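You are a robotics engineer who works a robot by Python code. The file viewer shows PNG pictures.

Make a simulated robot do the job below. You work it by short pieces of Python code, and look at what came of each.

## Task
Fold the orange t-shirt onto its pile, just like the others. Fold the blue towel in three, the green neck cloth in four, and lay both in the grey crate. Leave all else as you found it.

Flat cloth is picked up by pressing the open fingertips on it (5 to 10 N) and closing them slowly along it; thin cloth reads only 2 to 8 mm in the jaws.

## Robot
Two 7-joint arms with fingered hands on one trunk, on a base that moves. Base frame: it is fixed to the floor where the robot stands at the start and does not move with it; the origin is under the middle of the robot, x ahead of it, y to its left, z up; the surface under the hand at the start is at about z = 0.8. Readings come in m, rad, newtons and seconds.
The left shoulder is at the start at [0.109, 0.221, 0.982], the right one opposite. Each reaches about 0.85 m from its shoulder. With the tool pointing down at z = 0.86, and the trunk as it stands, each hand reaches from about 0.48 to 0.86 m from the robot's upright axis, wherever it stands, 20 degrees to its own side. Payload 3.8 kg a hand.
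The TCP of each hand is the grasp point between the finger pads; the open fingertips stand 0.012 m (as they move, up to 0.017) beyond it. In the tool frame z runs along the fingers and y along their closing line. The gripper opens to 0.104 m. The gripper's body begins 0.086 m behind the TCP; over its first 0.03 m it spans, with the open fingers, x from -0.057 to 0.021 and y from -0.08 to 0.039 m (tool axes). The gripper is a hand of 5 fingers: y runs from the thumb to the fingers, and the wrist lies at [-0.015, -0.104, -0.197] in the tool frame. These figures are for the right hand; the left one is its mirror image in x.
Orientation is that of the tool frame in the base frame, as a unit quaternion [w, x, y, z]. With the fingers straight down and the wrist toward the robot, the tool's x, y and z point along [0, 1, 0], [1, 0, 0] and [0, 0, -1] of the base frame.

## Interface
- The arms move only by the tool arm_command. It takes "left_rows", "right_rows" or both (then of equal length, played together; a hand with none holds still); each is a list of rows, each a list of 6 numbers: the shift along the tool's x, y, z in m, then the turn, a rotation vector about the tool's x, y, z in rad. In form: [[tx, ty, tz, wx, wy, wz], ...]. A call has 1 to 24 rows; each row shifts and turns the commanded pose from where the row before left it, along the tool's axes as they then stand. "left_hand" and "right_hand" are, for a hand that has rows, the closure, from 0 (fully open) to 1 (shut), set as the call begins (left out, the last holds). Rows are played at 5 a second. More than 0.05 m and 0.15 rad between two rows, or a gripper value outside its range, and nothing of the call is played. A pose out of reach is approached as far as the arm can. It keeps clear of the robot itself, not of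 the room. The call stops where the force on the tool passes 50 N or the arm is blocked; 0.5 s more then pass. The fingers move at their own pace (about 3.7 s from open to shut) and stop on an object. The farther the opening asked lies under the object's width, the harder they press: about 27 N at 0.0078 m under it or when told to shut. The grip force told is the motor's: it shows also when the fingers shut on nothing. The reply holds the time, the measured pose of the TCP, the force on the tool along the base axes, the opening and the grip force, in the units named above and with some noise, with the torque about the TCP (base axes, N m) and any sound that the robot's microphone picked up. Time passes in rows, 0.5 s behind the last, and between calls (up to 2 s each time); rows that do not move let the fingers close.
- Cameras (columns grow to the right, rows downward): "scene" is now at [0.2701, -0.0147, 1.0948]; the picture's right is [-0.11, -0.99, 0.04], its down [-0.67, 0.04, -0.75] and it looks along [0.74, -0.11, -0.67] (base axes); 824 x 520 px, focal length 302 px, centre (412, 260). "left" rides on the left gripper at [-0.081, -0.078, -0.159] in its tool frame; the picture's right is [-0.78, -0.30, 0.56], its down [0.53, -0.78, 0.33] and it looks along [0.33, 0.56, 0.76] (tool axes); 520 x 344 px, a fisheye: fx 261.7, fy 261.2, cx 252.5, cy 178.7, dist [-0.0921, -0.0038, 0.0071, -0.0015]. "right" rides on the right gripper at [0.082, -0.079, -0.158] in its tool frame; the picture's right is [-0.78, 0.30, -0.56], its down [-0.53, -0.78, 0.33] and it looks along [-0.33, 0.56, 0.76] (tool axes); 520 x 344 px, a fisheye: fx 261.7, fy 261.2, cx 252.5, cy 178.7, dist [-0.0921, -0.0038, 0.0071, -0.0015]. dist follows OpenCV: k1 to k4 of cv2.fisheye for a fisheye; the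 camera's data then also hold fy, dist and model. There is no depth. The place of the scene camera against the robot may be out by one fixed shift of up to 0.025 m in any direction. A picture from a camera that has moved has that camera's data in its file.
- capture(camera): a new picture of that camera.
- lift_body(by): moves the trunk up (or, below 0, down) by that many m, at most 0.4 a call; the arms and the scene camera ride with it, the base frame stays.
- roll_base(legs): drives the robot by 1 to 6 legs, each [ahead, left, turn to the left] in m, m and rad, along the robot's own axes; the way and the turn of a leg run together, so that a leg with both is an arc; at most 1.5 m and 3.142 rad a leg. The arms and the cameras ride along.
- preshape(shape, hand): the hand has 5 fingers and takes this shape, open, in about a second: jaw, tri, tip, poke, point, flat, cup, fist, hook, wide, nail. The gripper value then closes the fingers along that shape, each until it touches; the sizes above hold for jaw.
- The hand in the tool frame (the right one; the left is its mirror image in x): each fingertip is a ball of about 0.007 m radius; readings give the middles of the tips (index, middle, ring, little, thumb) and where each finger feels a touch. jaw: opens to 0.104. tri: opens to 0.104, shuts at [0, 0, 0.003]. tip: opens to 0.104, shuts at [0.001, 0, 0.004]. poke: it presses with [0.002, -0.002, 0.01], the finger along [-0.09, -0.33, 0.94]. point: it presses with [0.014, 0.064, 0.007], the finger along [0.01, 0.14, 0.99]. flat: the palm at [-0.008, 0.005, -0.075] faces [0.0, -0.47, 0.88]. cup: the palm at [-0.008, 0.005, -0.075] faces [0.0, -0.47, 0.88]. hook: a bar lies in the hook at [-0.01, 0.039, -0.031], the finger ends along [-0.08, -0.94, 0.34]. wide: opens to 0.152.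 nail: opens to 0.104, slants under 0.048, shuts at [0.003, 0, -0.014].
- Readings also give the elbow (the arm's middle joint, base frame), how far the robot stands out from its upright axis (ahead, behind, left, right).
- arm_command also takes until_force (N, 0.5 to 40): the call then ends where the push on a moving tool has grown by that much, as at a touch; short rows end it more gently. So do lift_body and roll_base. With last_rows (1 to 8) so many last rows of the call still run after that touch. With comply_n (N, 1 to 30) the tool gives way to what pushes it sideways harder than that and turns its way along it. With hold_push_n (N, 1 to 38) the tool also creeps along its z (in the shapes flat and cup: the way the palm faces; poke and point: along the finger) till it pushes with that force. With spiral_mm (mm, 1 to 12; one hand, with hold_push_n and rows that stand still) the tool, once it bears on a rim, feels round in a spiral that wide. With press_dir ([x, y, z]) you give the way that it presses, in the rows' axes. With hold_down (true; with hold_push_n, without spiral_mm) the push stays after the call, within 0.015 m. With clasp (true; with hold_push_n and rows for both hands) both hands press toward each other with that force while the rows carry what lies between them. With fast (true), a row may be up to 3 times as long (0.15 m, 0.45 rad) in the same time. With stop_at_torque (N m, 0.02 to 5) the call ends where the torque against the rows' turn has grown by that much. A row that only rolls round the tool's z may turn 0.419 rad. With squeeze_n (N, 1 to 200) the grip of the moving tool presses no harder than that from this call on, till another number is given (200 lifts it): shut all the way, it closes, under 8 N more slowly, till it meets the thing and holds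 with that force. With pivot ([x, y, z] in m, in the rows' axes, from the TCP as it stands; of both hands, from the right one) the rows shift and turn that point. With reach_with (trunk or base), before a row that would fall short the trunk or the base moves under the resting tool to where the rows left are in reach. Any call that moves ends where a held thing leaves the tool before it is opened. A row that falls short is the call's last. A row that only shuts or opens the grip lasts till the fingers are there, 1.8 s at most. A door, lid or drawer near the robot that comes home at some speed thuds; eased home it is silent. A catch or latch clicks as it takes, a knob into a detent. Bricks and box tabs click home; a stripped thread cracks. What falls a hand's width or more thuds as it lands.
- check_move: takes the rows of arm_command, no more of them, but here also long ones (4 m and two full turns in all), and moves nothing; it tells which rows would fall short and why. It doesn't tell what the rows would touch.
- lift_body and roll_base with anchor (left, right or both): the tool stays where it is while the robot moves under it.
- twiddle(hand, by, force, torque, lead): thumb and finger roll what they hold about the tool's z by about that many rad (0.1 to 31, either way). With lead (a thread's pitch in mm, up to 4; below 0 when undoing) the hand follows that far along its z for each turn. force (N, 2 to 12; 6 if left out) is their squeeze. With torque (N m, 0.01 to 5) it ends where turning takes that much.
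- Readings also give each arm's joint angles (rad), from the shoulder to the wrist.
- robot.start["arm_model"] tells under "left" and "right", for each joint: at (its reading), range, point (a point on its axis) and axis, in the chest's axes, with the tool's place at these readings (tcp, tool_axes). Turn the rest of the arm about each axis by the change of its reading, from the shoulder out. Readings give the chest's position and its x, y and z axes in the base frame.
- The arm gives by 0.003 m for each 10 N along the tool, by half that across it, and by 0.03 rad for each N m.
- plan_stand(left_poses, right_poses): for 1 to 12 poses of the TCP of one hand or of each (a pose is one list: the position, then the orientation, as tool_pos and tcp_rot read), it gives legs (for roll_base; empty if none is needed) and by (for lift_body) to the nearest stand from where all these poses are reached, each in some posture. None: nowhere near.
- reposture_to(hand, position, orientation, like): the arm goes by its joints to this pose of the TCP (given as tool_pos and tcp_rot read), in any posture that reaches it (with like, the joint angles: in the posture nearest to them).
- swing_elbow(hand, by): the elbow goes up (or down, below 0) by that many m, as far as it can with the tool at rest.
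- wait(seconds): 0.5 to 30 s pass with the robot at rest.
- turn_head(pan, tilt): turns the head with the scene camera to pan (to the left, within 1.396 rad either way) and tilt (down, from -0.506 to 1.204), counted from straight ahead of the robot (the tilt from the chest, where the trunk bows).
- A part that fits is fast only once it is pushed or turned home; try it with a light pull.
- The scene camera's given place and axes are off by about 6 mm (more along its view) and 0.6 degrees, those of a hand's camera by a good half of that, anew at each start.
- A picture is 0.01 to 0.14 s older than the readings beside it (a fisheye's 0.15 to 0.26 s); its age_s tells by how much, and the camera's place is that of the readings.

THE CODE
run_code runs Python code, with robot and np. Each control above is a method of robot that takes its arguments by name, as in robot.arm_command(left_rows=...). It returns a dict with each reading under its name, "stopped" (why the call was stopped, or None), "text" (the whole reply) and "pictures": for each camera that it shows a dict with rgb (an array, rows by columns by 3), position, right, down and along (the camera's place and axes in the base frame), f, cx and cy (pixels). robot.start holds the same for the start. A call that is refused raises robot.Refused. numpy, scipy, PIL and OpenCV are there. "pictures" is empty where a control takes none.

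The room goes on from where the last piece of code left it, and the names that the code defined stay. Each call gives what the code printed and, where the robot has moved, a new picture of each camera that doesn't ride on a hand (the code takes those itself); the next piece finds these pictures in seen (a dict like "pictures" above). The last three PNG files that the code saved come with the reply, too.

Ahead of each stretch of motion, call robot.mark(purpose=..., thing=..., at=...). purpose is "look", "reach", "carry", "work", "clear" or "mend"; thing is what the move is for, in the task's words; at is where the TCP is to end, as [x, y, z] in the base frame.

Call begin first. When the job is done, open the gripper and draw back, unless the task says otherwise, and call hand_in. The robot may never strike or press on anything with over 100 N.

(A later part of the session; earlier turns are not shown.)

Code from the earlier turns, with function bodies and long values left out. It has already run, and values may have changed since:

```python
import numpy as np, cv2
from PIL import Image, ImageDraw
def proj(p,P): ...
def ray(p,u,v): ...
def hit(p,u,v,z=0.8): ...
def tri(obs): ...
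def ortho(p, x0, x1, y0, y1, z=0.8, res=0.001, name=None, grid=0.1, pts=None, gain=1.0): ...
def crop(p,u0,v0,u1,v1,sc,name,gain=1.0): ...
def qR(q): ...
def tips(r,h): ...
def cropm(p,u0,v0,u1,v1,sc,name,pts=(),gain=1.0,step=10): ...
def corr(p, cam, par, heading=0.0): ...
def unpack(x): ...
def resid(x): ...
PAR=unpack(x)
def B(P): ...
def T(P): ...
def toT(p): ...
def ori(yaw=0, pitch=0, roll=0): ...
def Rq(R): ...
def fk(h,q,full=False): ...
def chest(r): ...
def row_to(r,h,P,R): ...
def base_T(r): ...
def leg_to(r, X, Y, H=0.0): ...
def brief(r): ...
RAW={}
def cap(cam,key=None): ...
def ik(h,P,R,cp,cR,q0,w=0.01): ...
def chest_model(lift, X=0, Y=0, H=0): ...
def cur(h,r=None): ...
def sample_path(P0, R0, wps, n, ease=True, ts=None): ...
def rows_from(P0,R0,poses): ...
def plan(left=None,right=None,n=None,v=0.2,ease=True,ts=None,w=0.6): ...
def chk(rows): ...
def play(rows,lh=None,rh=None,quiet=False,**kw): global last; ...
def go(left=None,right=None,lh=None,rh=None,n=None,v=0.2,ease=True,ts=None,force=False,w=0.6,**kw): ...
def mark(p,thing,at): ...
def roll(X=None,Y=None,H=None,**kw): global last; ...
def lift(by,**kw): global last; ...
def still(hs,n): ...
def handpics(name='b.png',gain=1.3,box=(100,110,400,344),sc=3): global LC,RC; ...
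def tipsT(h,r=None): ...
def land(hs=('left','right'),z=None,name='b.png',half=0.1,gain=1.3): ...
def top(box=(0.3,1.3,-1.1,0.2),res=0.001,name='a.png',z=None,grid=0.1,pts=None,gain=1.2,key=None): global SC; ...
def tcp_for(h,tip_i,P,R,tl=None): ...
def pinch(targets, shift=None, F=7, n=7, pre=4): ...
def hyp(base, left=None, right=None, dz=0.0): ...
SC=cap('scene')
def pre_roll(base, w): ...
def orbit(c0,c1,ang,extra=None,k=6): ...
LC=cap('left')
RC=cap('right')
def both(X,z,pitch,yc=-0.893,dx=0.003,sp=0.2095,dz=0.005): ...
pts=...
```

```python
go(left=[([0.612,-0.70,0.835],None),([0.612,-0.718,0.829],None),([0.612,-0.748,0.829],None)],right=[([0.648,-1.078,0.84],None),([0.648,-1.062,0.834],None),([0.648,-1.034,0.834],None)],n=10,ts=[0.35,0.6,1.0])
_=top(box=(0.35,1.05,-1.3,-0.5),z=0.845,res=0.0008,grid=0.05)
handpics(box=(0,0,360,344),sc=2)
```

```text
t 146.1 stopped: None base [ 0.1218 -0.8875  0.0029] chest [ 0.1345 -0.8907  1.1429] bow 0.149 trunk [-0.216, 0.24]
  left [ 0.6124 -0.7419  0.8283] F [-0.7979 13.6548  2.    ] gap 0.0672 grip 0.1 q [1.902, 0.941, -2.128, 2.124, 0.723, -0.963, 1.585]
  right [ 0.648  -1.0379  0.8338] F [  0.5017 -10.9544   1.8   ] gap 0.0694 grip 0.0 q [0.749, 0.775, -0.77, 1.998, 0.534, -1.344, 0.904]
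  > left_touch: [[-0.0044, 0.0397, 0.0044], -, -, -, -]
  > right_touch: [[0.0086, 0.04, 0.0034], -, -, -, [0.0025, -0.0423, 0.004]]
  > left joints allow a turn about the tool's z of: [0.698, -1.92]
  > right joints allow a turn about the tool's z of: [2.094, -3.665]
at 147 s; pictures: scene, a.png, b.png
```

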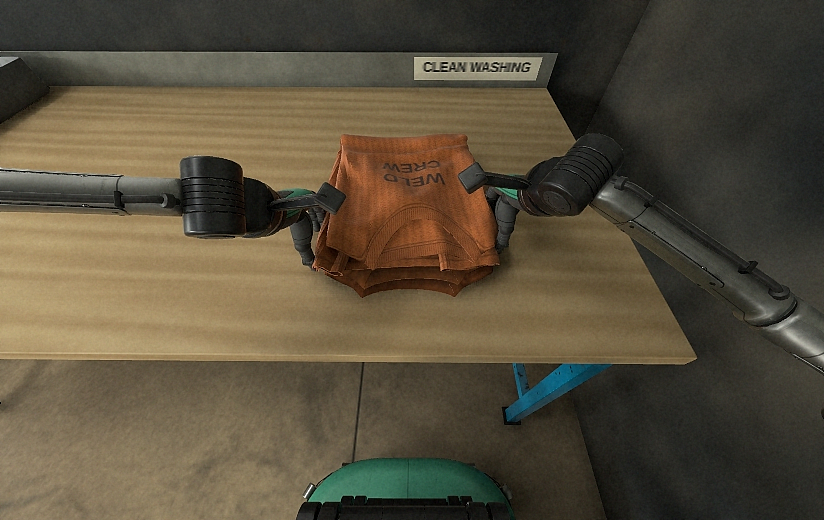

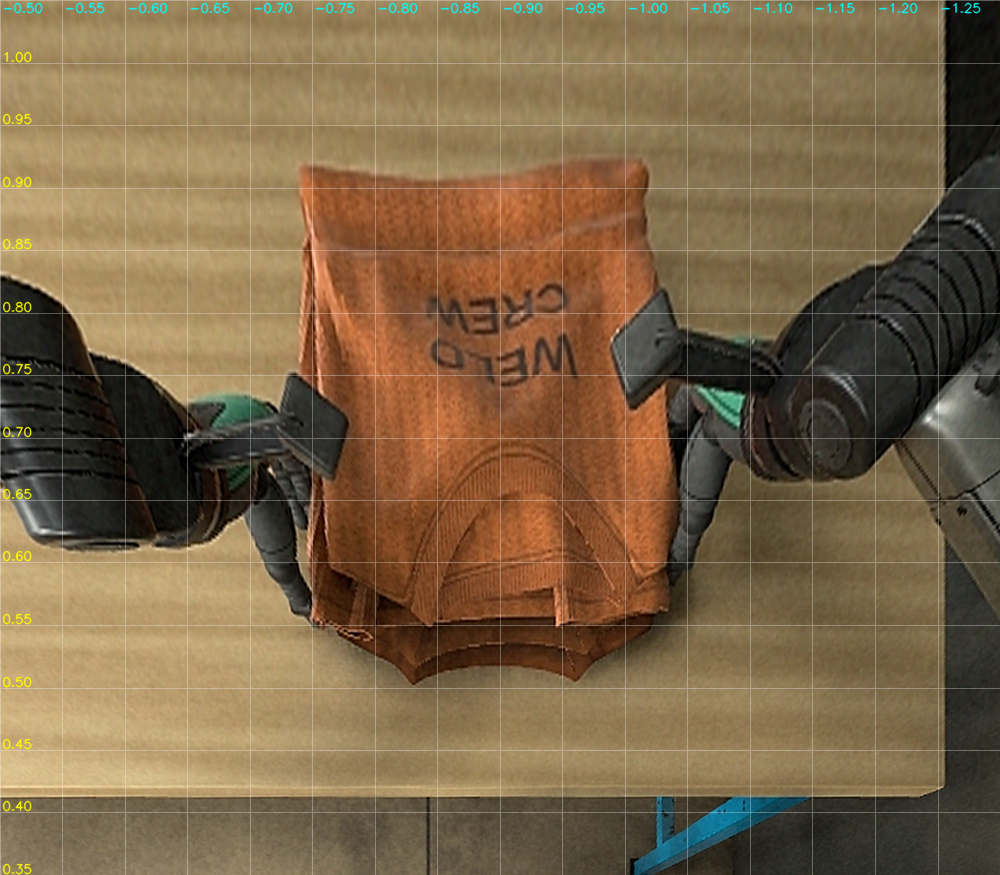

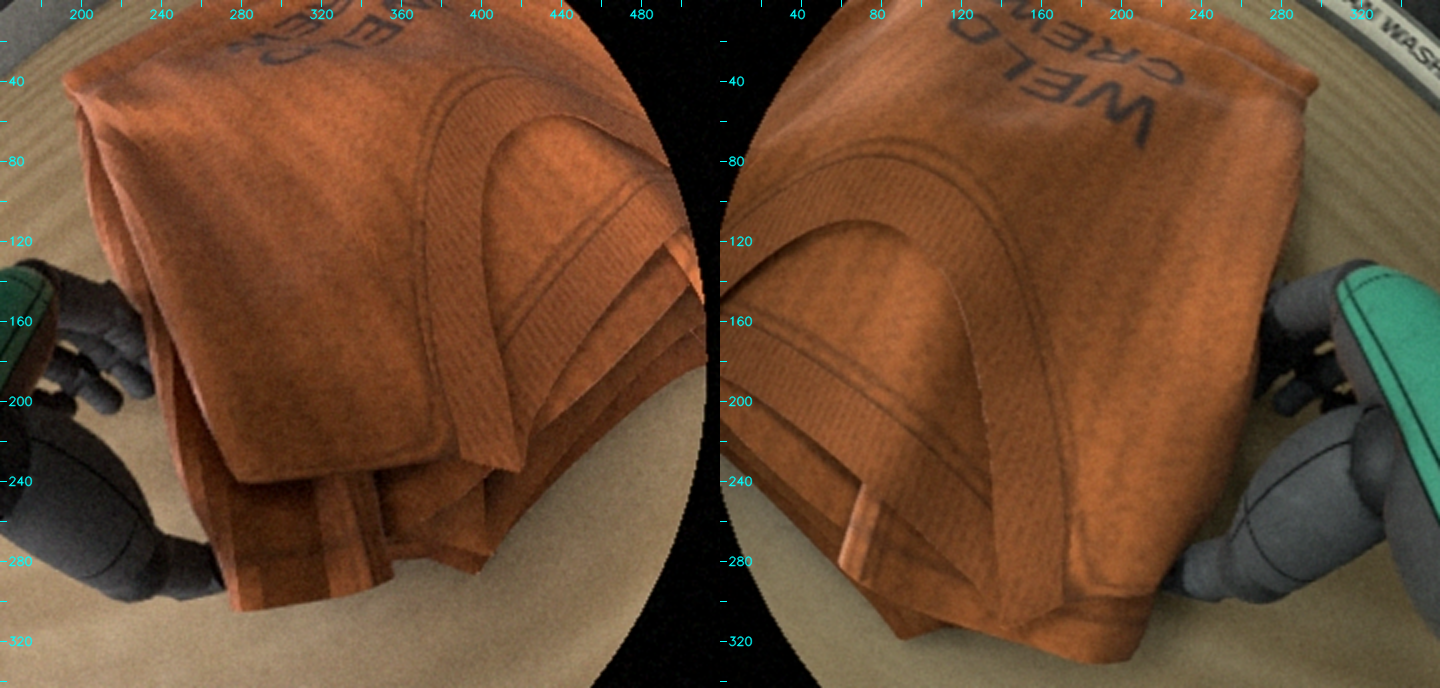

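```python
mark("clear","orange t-shirt",[0.62,-0.68,0.93])
go(left=[([0.612,-0.715,0.835],None),([0.62,-0.68,0.93],None)],right=[([0.648,-1.066,0.84],None),([0.645,-1.09,0.935],None)],v=0.16)
_=top(box=(0.35,1.05,-1.3,-0.5),z=0.845,res=0.0008,grid=0.05)
handpics(box=(0,0,360,344),sc=2)
```

```text
t 147.7 stopped: stopped in row 4 (right hand): the held thing left the tool; the commanded pose is now the measured one base [ 0.1218 -0.8875  0.0029] chest [ 0.1345 -0.8912  1.143 ] bow 0.148 trunk [-0.216, 0.24]
  left [ 0.6139 -0.6991  0.8634] F [0.1952 0.0436 0.3   ] gap 0.0677 grip 0.0 q [2.03, 1.108, -2.159, 2.162, 0.859, -0.908, 1.37]
  right [ 0.6469 -1.0769  0.8666] F [ 0.271  0.163 -0.3  ] gap 0.0646 grip 0.1 q [0.749, 0.89, -0.675, 2.046, 0.672, -1.339, 0.843]
  > left joints allow a turn about the tool's z of: [0.524, -2.094]
  > right joints allow a turn about the tool's z of: [2.094, -3.665]
  > stopped in row 4 (right hand): the held thing left the tool; the commanded pose is now the measured one
at 148 s; pictures: scene, a.png, b.png
```

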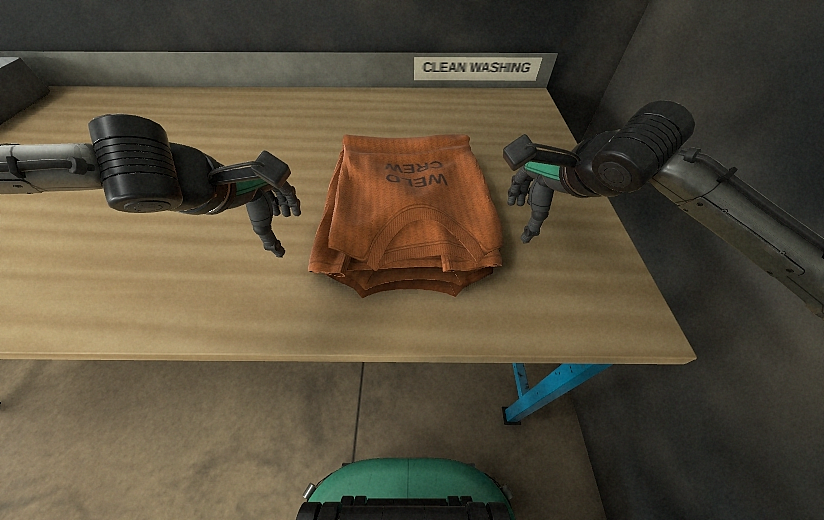

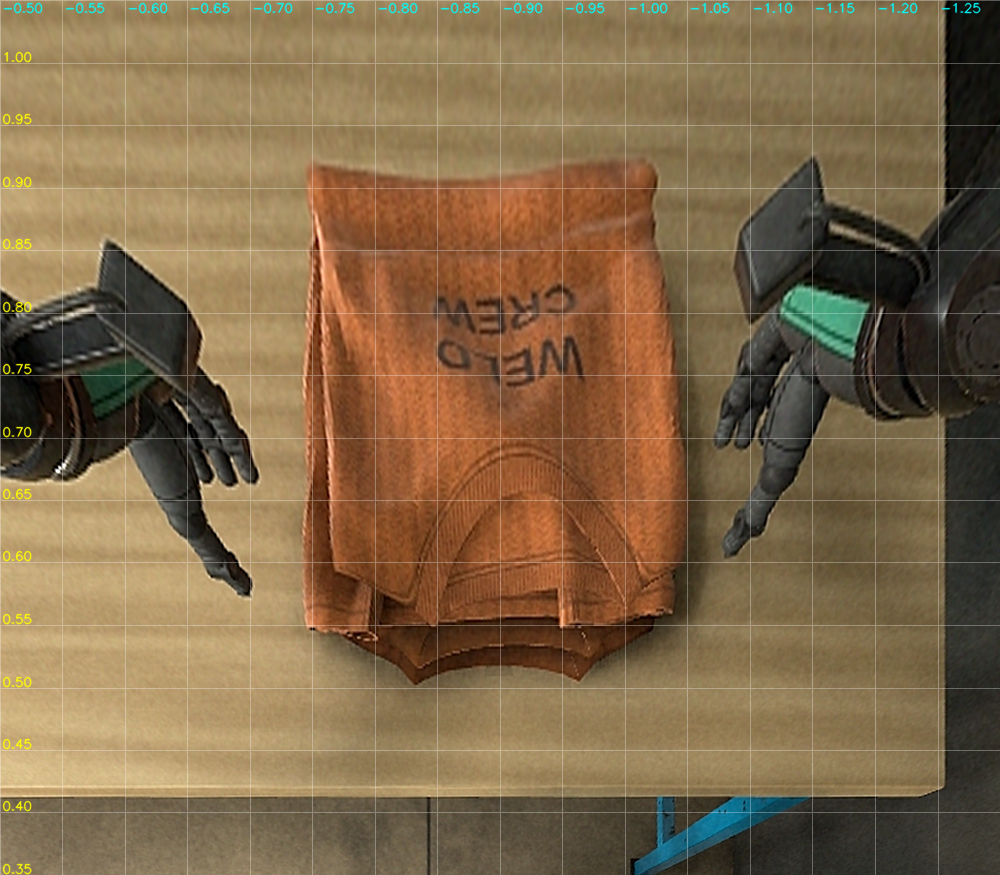

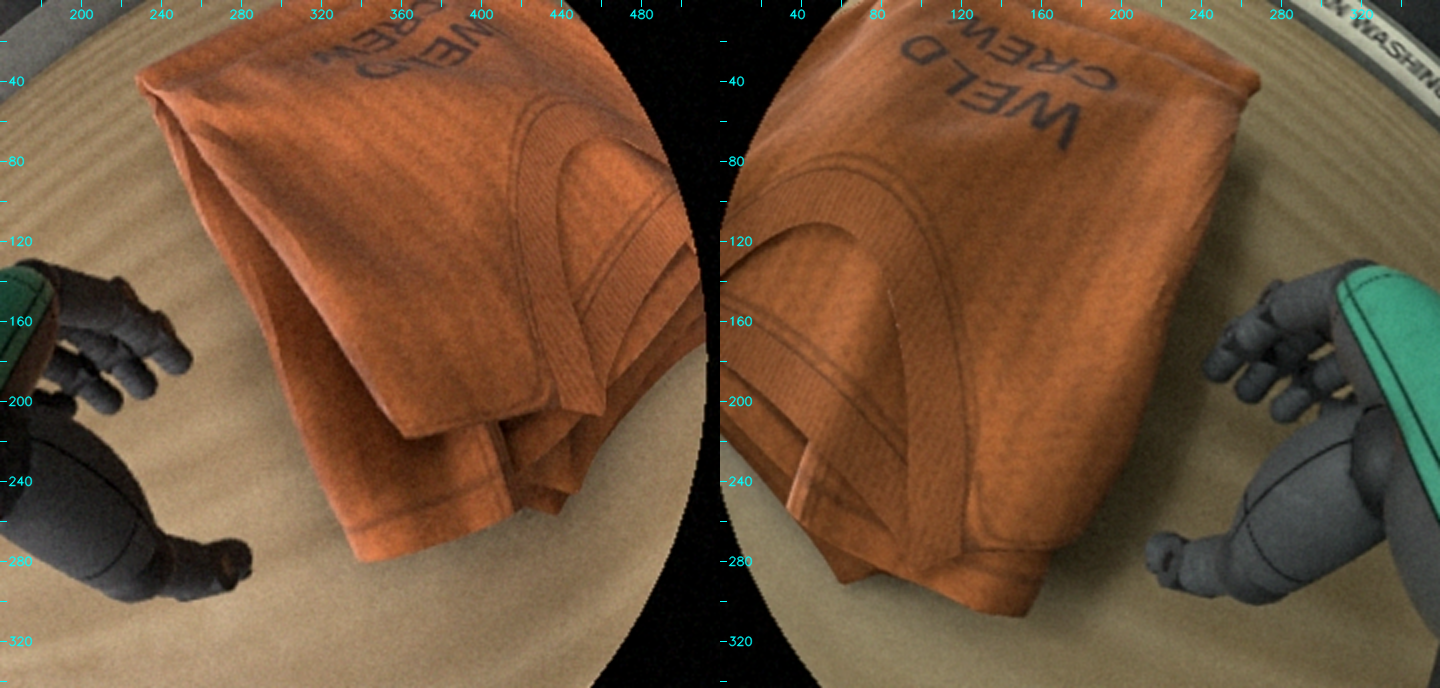

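```python
mark("work","orange t-shirt",[0.835,-0.785,0.858])
go(left=[([0.70,-0.73,0.905],ori(0,0,-3)),([0.825,-0.787,0.905],ori(0,0,0)),([0.832,-0.787,0.866],ori(0,0,0))],right=[([0.72,-1.05,0.91],ori(0,0,3)),([0.828,-0.985,0.91],ori(0,0,0)),([0.836,-0.985,0.871],ori(0,0,0))],v=0.2,quiet=True)
play(still(['left','right'],8),hold_push_n=5)
mark("clear","orange t-shirt",[0.70,-0.70,0.98])
go(left=[([0.828,-0.787,0.90],None),([0.70,-0.66,0.99],ori(0,0,0))],right=[([0.832,-0.985,0.905],None),([0.70,-1.10,0.99],ori(0,0,0))],v=0.22)
_=top(box=(0.35,1.05,-1.3,-0.5),z=0.845,res=0.0008,grid=0.05)
handpics(box=(0,0,360,344),sc=2)
```

```text
t 152.5 stopped: None base [ 0.1218 -0.8875  0.0029] chest [ 0.1343 -0.8915  1.1431] bow 0.148 trunk [-0.216, 0.24]
  left [ 0.8323 -0.7874  0.8577] F [ 0.3697 -0.7371  2.6   ] gap 0.0674 grip 0.1 q [1.785, 0.316, -1.981, 1.023, 1.306, -0.806, 0.935]
  right [ 0.8364 -0.9856  0.8655] F [ 0.4673 -0.7153  2.9   ] gap 0.0667 grip 0.1 q [1.248, 0.218, -0.869, 1.004, 0.506, -1.201, 0.59]
  > left joints allow a turn about the tool's z of: [0.873, -0.873]
  > right joints allow a turn about the tool's z of: [0.873, -0.873]
t 154.8 stopped: None base [ 0.1218 -0.8875  0.0029] chest [ 0.1356 -0.8914  1.143 ] bow 0.15 trunk [-0.216, 0.24]
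  left [ 0.7013 -0.66    0.9893] F [ 0.434  -0.1079  0.2   ] gap 0.0669 grip 0.1 q [2.187, 0.995, -1.99, 1.827, 1.302, -1.051, 0.92]
  right [ 0.7013 -1.1     0.9884] F [0.2928 0.0654 0.    ] gap 0.0712 grip 0.1 q [1.091, 0.728, -0.611, 1.833, 0.763, -1.639, 0.632]
  > left joints allow a turn about the tool's z of: [2.269, -2.443]
  > right joints allow a turn about the tool's z of: [2.443, -2.269]
at 155 s; pictures: scene, a.png, b.png
```

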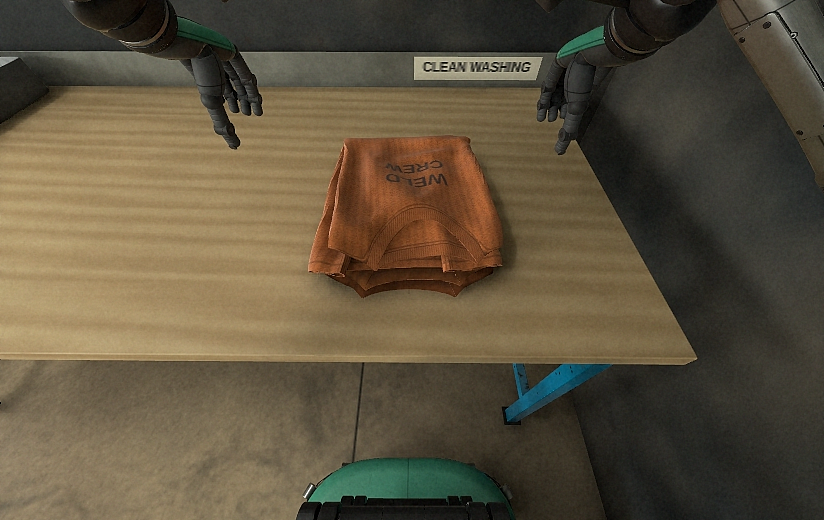

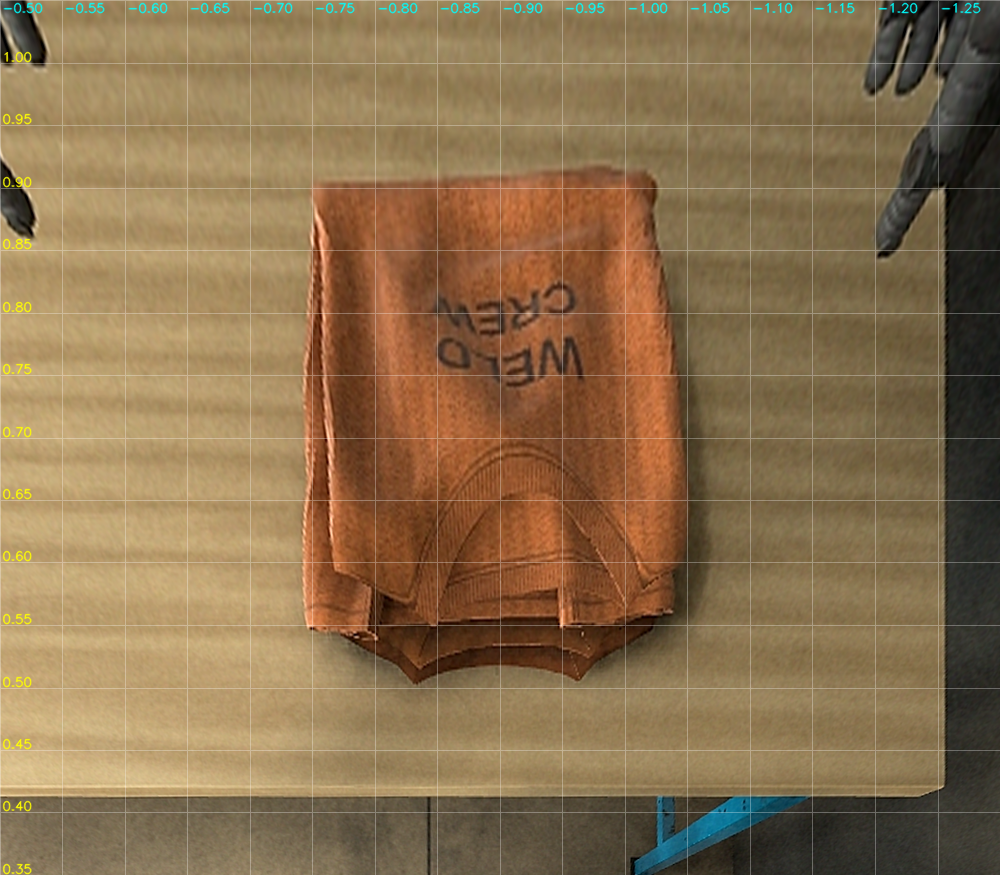

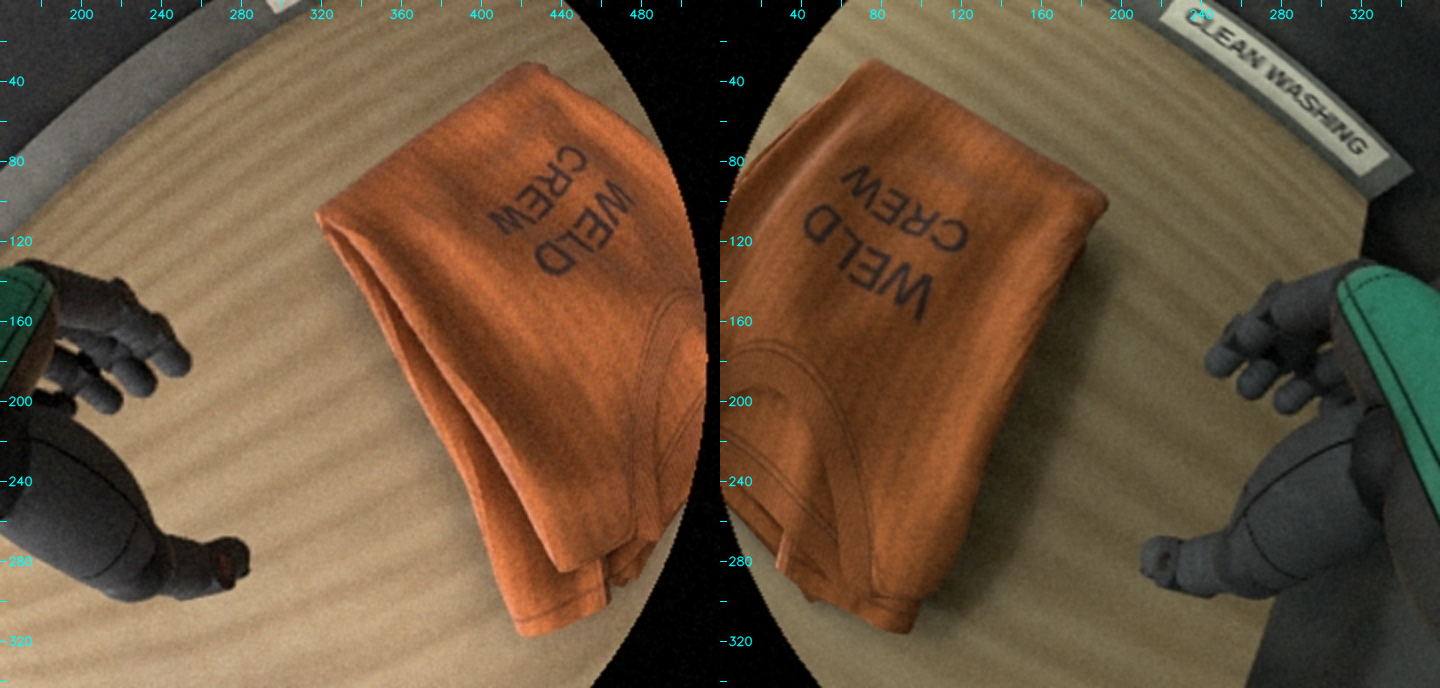

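```python
mark("reach","blue towel",[0.70,0.60,0.99])
roll(X=0.12,Y=0.36,H=0)
_=top(box=(0.38,1.3,-0.2,0.9),z=0.81,res=0.0009,grid=0.05,key='S10')
handpics(box=(0,0,360,344),sc=2)
```

```text
t 161.5 stopped: None base [0.1203 0.3523 0.0039] chest [0.1321 0.3533 1.143 ] bow 0.149 trunk [-0.216, 0.24]
  left [0.6991 0.5819 0.9894] F [0.2928 0.0654 0.2   ] gap 0.0669 grip 0.0 q [2.187, 0.993, -1.99, 1.826, 1.302, -1.051, 0.918]
  right [0.6972 0.1422 0.9888] F [ 0.3686  0.1848 -0.3   ] gap 0.0712 grip 0.1 q [1.091, 0.726, -0.611, 1.831, 0.763, -1.639, 0.63]
at 162 s; pictures: scene, a.png, b.png
```

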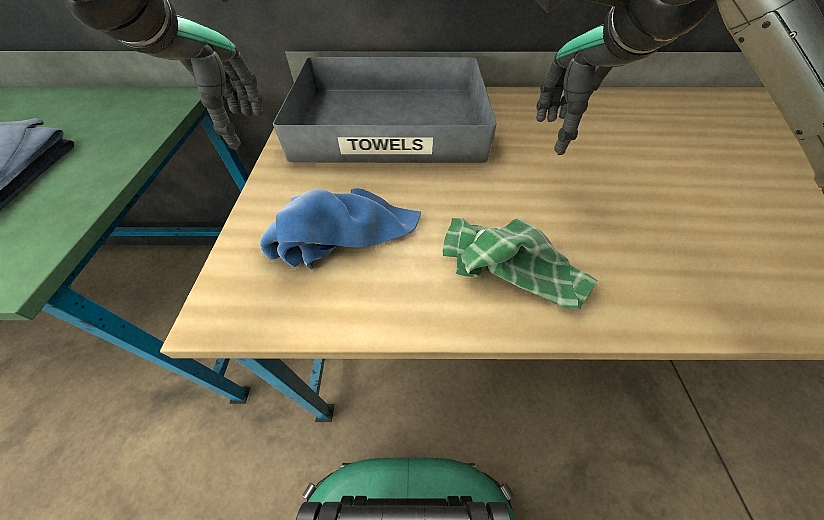

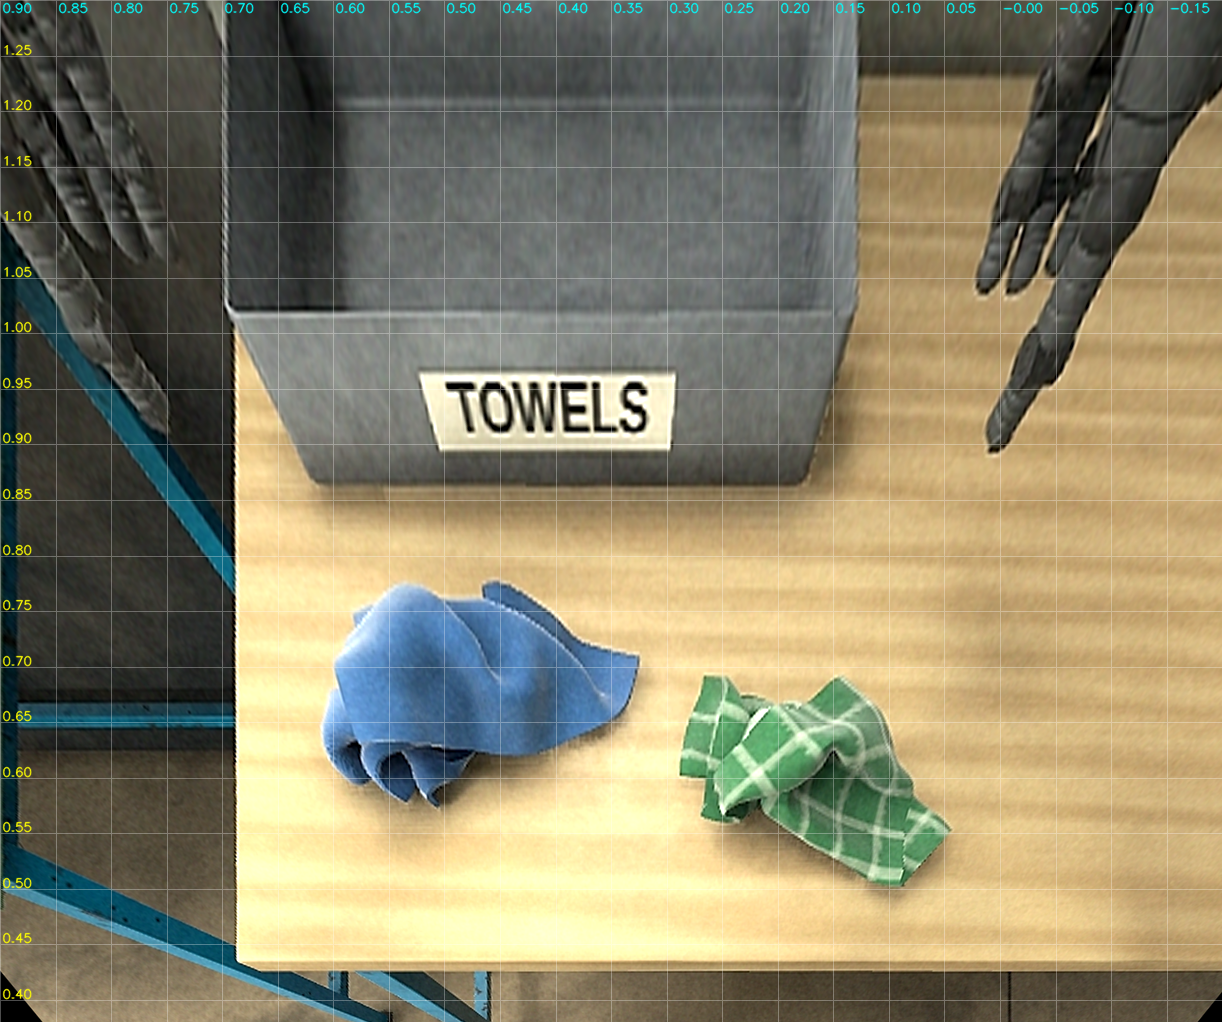

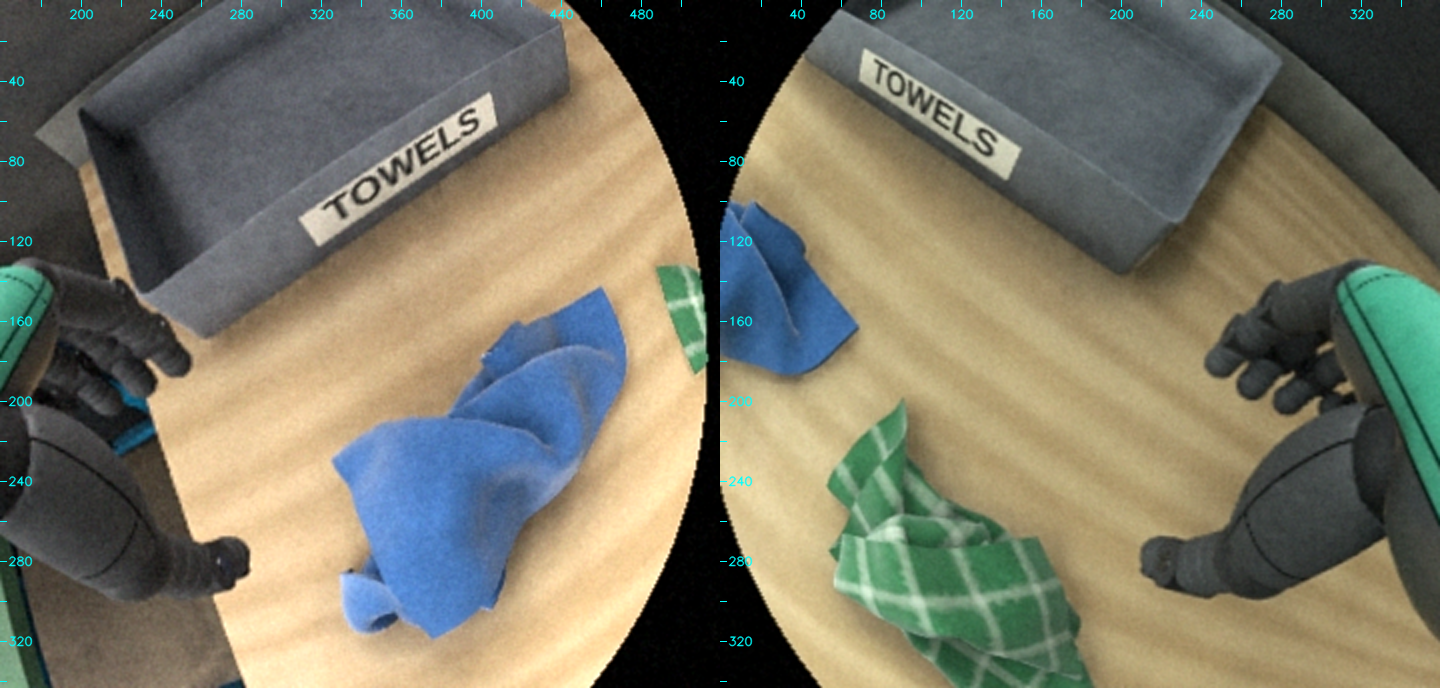

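```python
cropm(SC,245,175,435,280,7,'a.png',gain=1.1)
a=cropm(LC,310,130,490,330,4,None,gain=1.1);b=cropm(RC,0,60,120,260,4,None,gain=1.5)
Image.fromarray(np.hstack([a,b])).save('b.png')
cropm(SC,430,205,610,320,7,'c.png',gain=1.1);
```

```text
at 162 s; pictures: a.png, b.png, c.png
```

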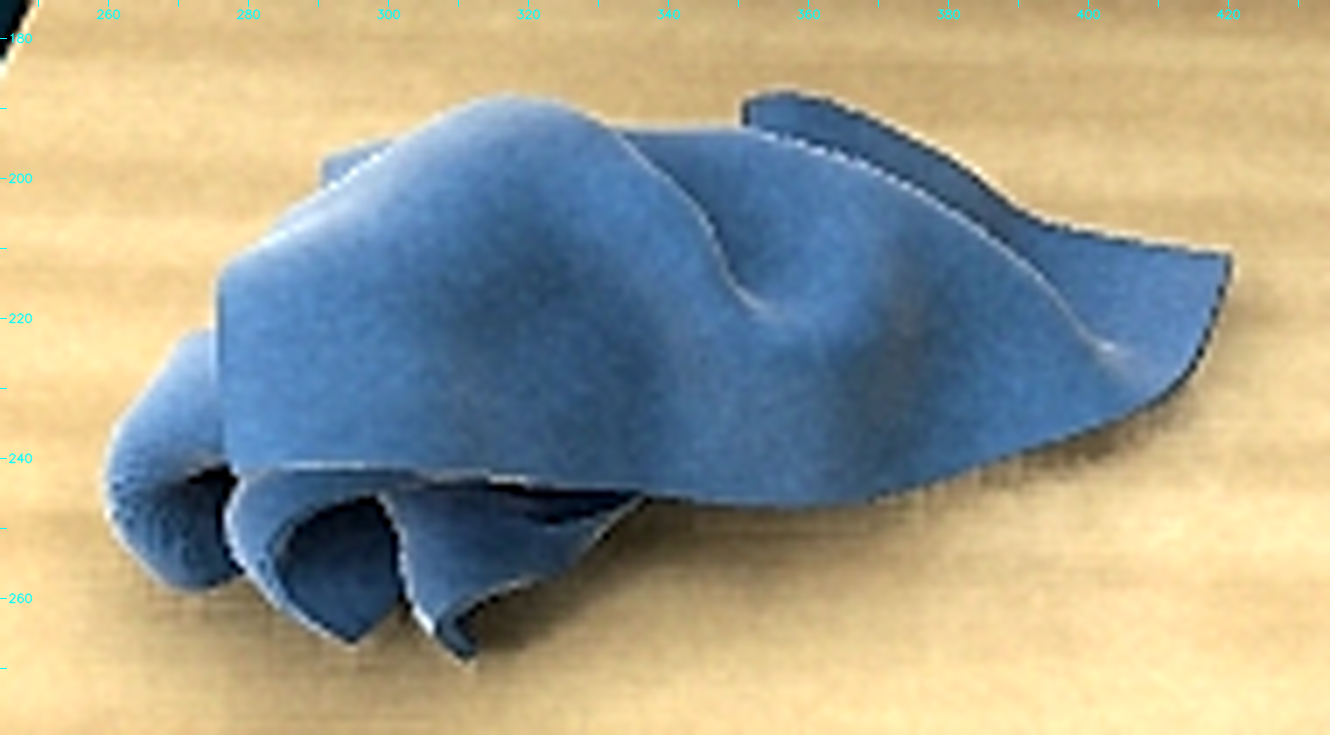

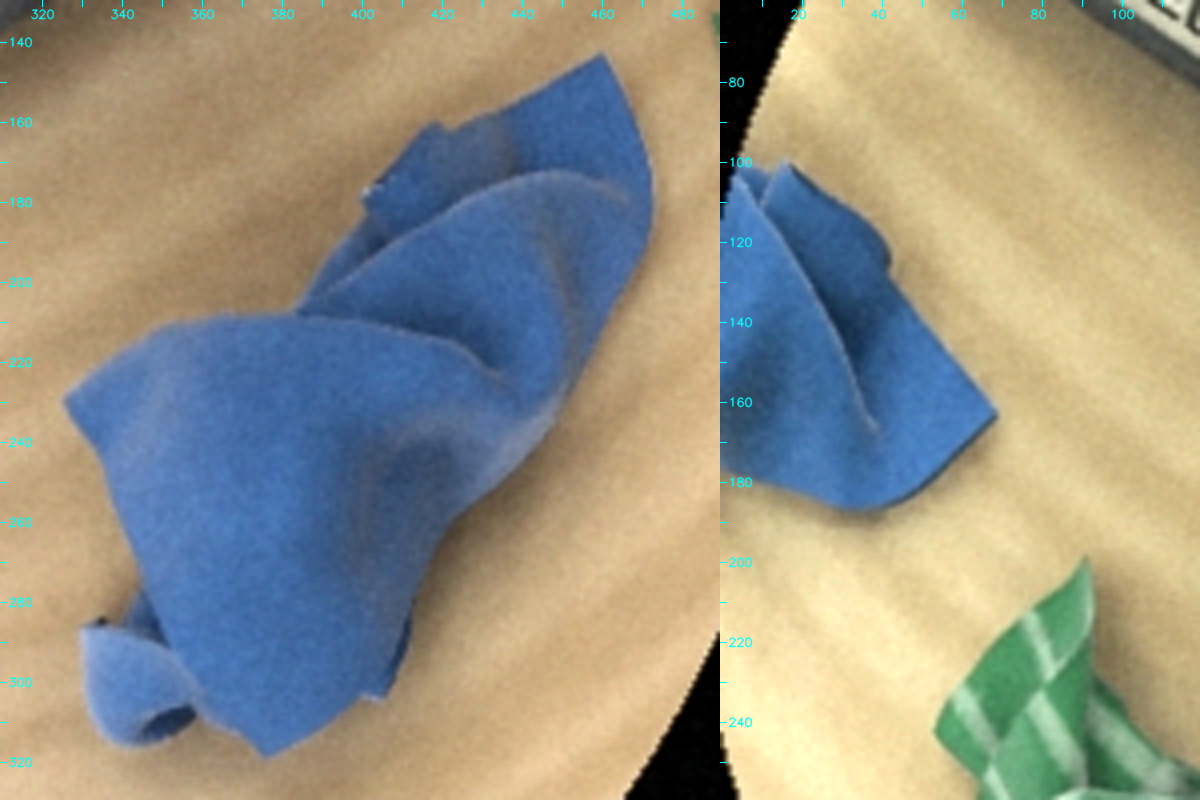

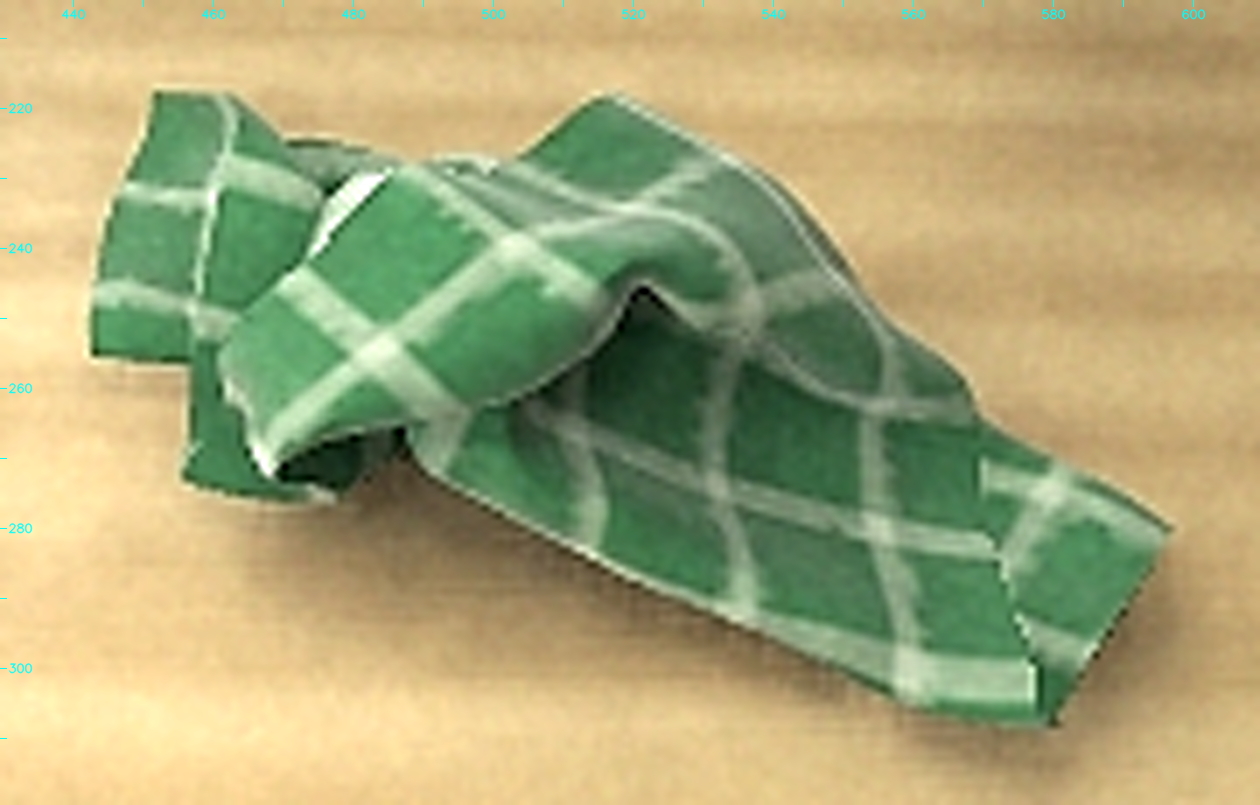

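```python
A=tri([(SC,420.3,211),(LC,460,143),(RC,69,163)]);print('A',A)
Bc=tri([(SC,277.5,241.5),(LC,376,319)]);print('B',Bc)
print('kink',tri([(SC,276,214),(LC,325.5,230)]))
print('low',tri([(SC,311.5,269.5),(LC,405,304)]))
def epi(p,u,v,q,zs=np.arange(0.80,0.90,0.01)):
    for z in zs:
        P=hit(p,u,v,z); print(round(z,3),P[:2],proj(q,P))
epi(SC,411,232,LC,[0.80,0.81,0.82,0.83]);print()
epi(SC,360,247,LC,[0.80,0.81,0.82,0.83,0.84]);print()
epi(SC,320,243,LC,[0.82,0.84,0.85,0.86,0.87]);print()
print('crate',tri([(SC,274,125),(LC,228,147)]),tri([(SC,495,125),(LC,440,12),(RC,231,109)]),hit(SC,287,162,0.801),hit(SC,488,162,0.801),tri([(SC,308,57),(LC,198,55)]),tri([(SC,476,57),(RC,280,30)]))
```

```text
A (array([0.7135, 0.3271, 0.8059]), [array([-1.3, -0.1]), array([-0.1, -1.4]), array([0.2, 1.8])])
B (array([0.5833, 0.5463, 0.8671]), [array([-1.5,  0.2]), array([ 1.5, -1.5])])
kink (array([0.7182, 0.5897, 0.8006]), [array([ 8.9, -3.1]), array([-6.4, 10.5])])
low (array([0.5746, 0.512 , 0.8043]), [array([-2.7,  0.7]), array([ 2.3, -2.7])])
0.8 [0.6642 0.3423] [471.1349 175.4347]
0.81 [0.6552 0.3423] [475.6268 178.0451]
0.82 [0.6461 0.3422] [480.2828 180.8155]
0.83 [0.6371 0.3421] [485.1026 183.7565]

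0.8 [0.6281 0.433 ] [440.4236 234.6535]
0.81 [0.62   0.4307] [445.1331 237.798 ]
0.82 [0.6118 0.4285] [450.0236 241.1047]
0.83 [0.6037 0.4262] [455.0947 244.5803]
0.84 [0.5955 0.4239] [460.3435 248.2306]

0.82 [0.6204 0.4979] [404.5525 267.0042]
0.84 [0.6037 0.4899] [415.3732 274.9834]
0.85 [0.5953 0.4859] [421.1581 279.2797]
0.86 [0.587  0.4819] [427.1918 283.7848]
0.87 [0.5786 0.4779] [433.469  288.4994]

crate (array([0.8951, 0.6339, 0.8775]), [array([-0.9,  0.2]), array([ 0.8, -1. ])]) (array([0.8802, 0.1723, 0.8865]), [array([-0.6,  0.1]), array([-1.8, -2.8]), array([-2.1,  3.4])]) [0.8755 0.625  0.801 ] [0.8766 0.1688 0.801 ] (array([1.2184, 0.6258, 0.8889]), [array([-0.3,  0.6]), array([-0. , -0.6])]) (array([1.1688, 0.1787, 0.9088]), [array([-0.2, -0.4]), array([-0.1,  0.4])])
at 162 s; pictures: none, as the robot has not moved
```

```python
A=np.array([0.7135,0.327,0.805]);Bc=np.array([0.583,0.546,0.867])
OA=ori(88,2,0);OB=ori(-15,42,0)
PA=np.array([0.708,0.352,0.85]);PB=Bc+np.array([0.012,-0.006,0])-0.055*OB.apply([0,0,1])
print(PB)
mark("reach","blue towel",PB)
lift(0.07)
go(left=[([0.58,0.57,0.96],ori(-10,28,0)),(PB,OB)],right=[([0.705,0.29,0.94],ori(55,2,0)),(PA,OA)],lh=0.68,rh=0.64,v=0.2,w=0.74)
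handpics(box=(60,60,400,344),sc=2)
SC=cap('scene');cropm(SC,200,150,500,330,4,'a.png',gain=1.1);
```

```text
[0.5595 0.5495 0.9079]
t 162.9 stopped: None base [0.1203 0.352  0.0039] chest [0.1108 0.3523 1.2147] bow 0.076 trunk [-0.286, 0.17]
  left [0.6991 0.581  1.0582] F [ 0.3146 -0.0321  0.3   ] gap 0.0669 grip 0.1 q [1.381, 0.929, -1.108, 1.733, 1.016, -1.356, 0.731]
  right [0.6973 0.1411 1.0573] F [-0.1079 -0.434  -0.1   ] gap 0.0712 grip 0.1 q [0.955, 0.571, -0.478, 1.738, 0.618, -1.679, 0.499]
t 166.6 stopped: None base [0.1204 0.352  0.0039] chest [0.1106 0.3523 1.2146] bow 0.076 trunk [-0.286, 0.17]
  left [0.5596 0.5501 0.9093] F [ 0.0873 -0.3904  0.5   ] gap 0.0317 grip 0.1 q [0.585, 1.389, -1.314, 2.292, -0.88, -0.78, 2.002]
  right [0.7081 0.352  0.8509] F [ 0.3146 -0.0321  0.    ] gap 0.0365 grip 0.0 q [1.079, 0.058, -0.709, 0.7, 1.246, -1.304, -1.246]
  > left joints allow a turn about the tool's z of: [0.698, -2.269]
  > right joints allow a turn about the tool's z of: [2.793, -0.175]
at 167 s; pictures: scene, b.png, a.png
```

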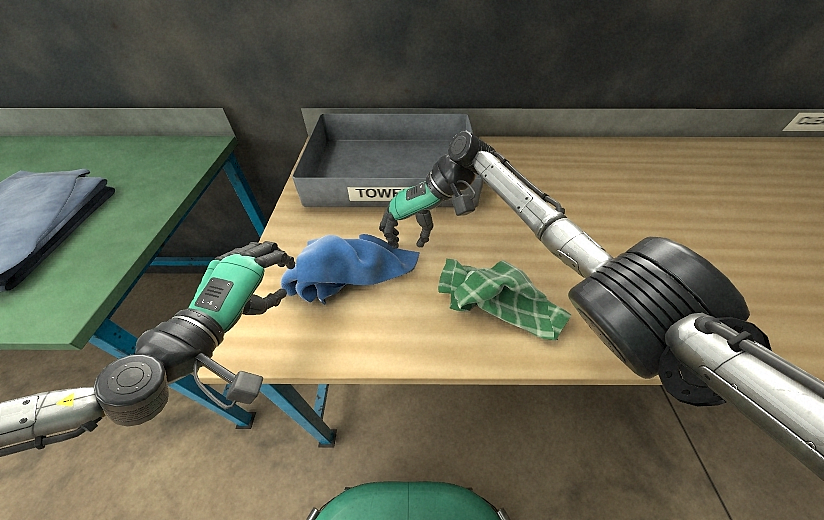

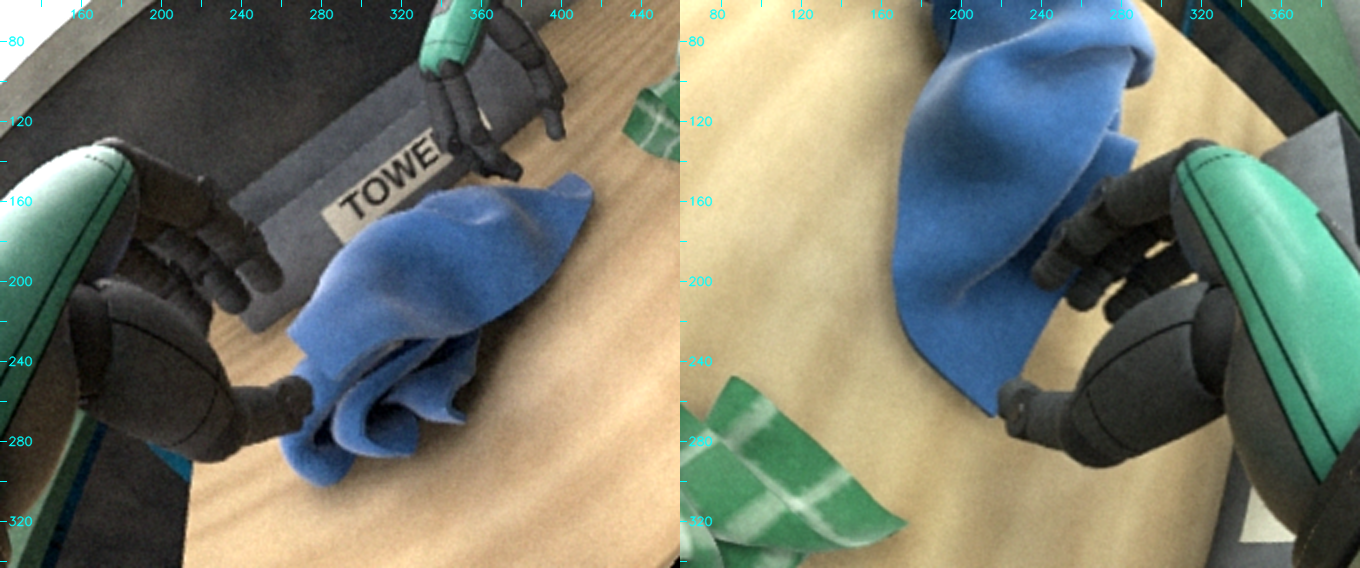

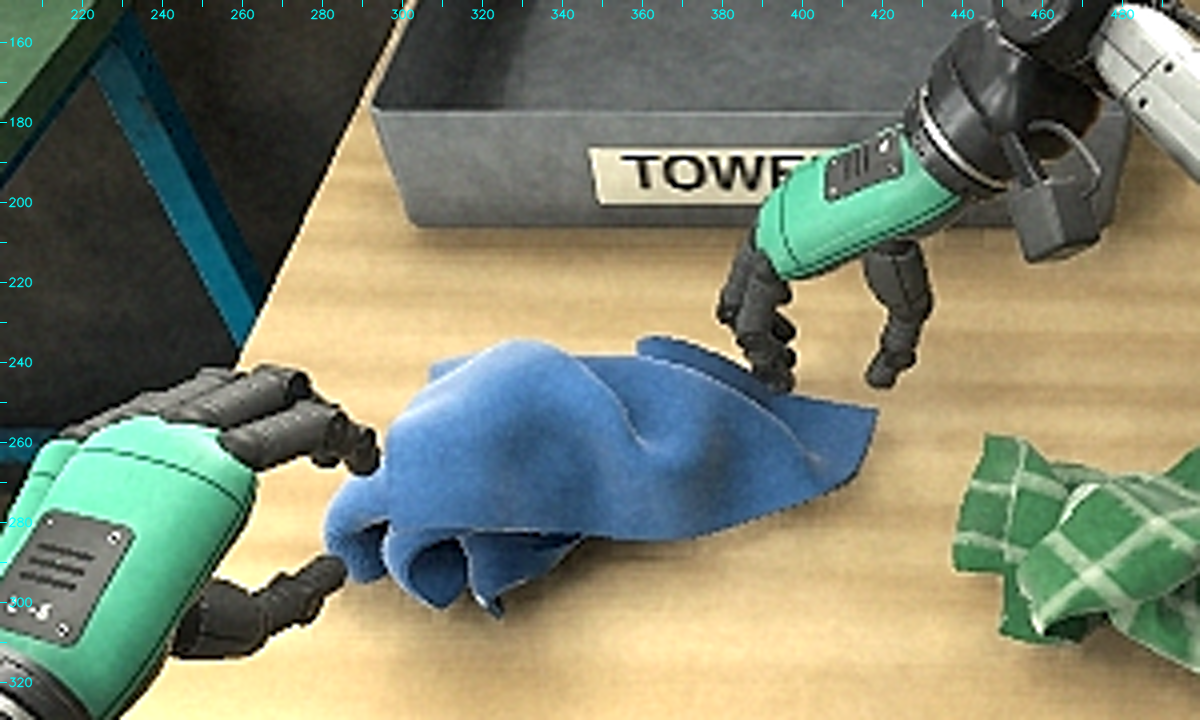

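```python
LCa=LC
cropm(LC,240,190,380,310,8,'a.png',pts=[Bc],gain=1.3)
land(('right',),z=0.806,half=0.08,name='b.png')
S10=toT(corr(*RAW['S10'][:2],PAR,RAW['S10'][2]))
```

```text
at 167 s; pictures: a.png, b.png
```

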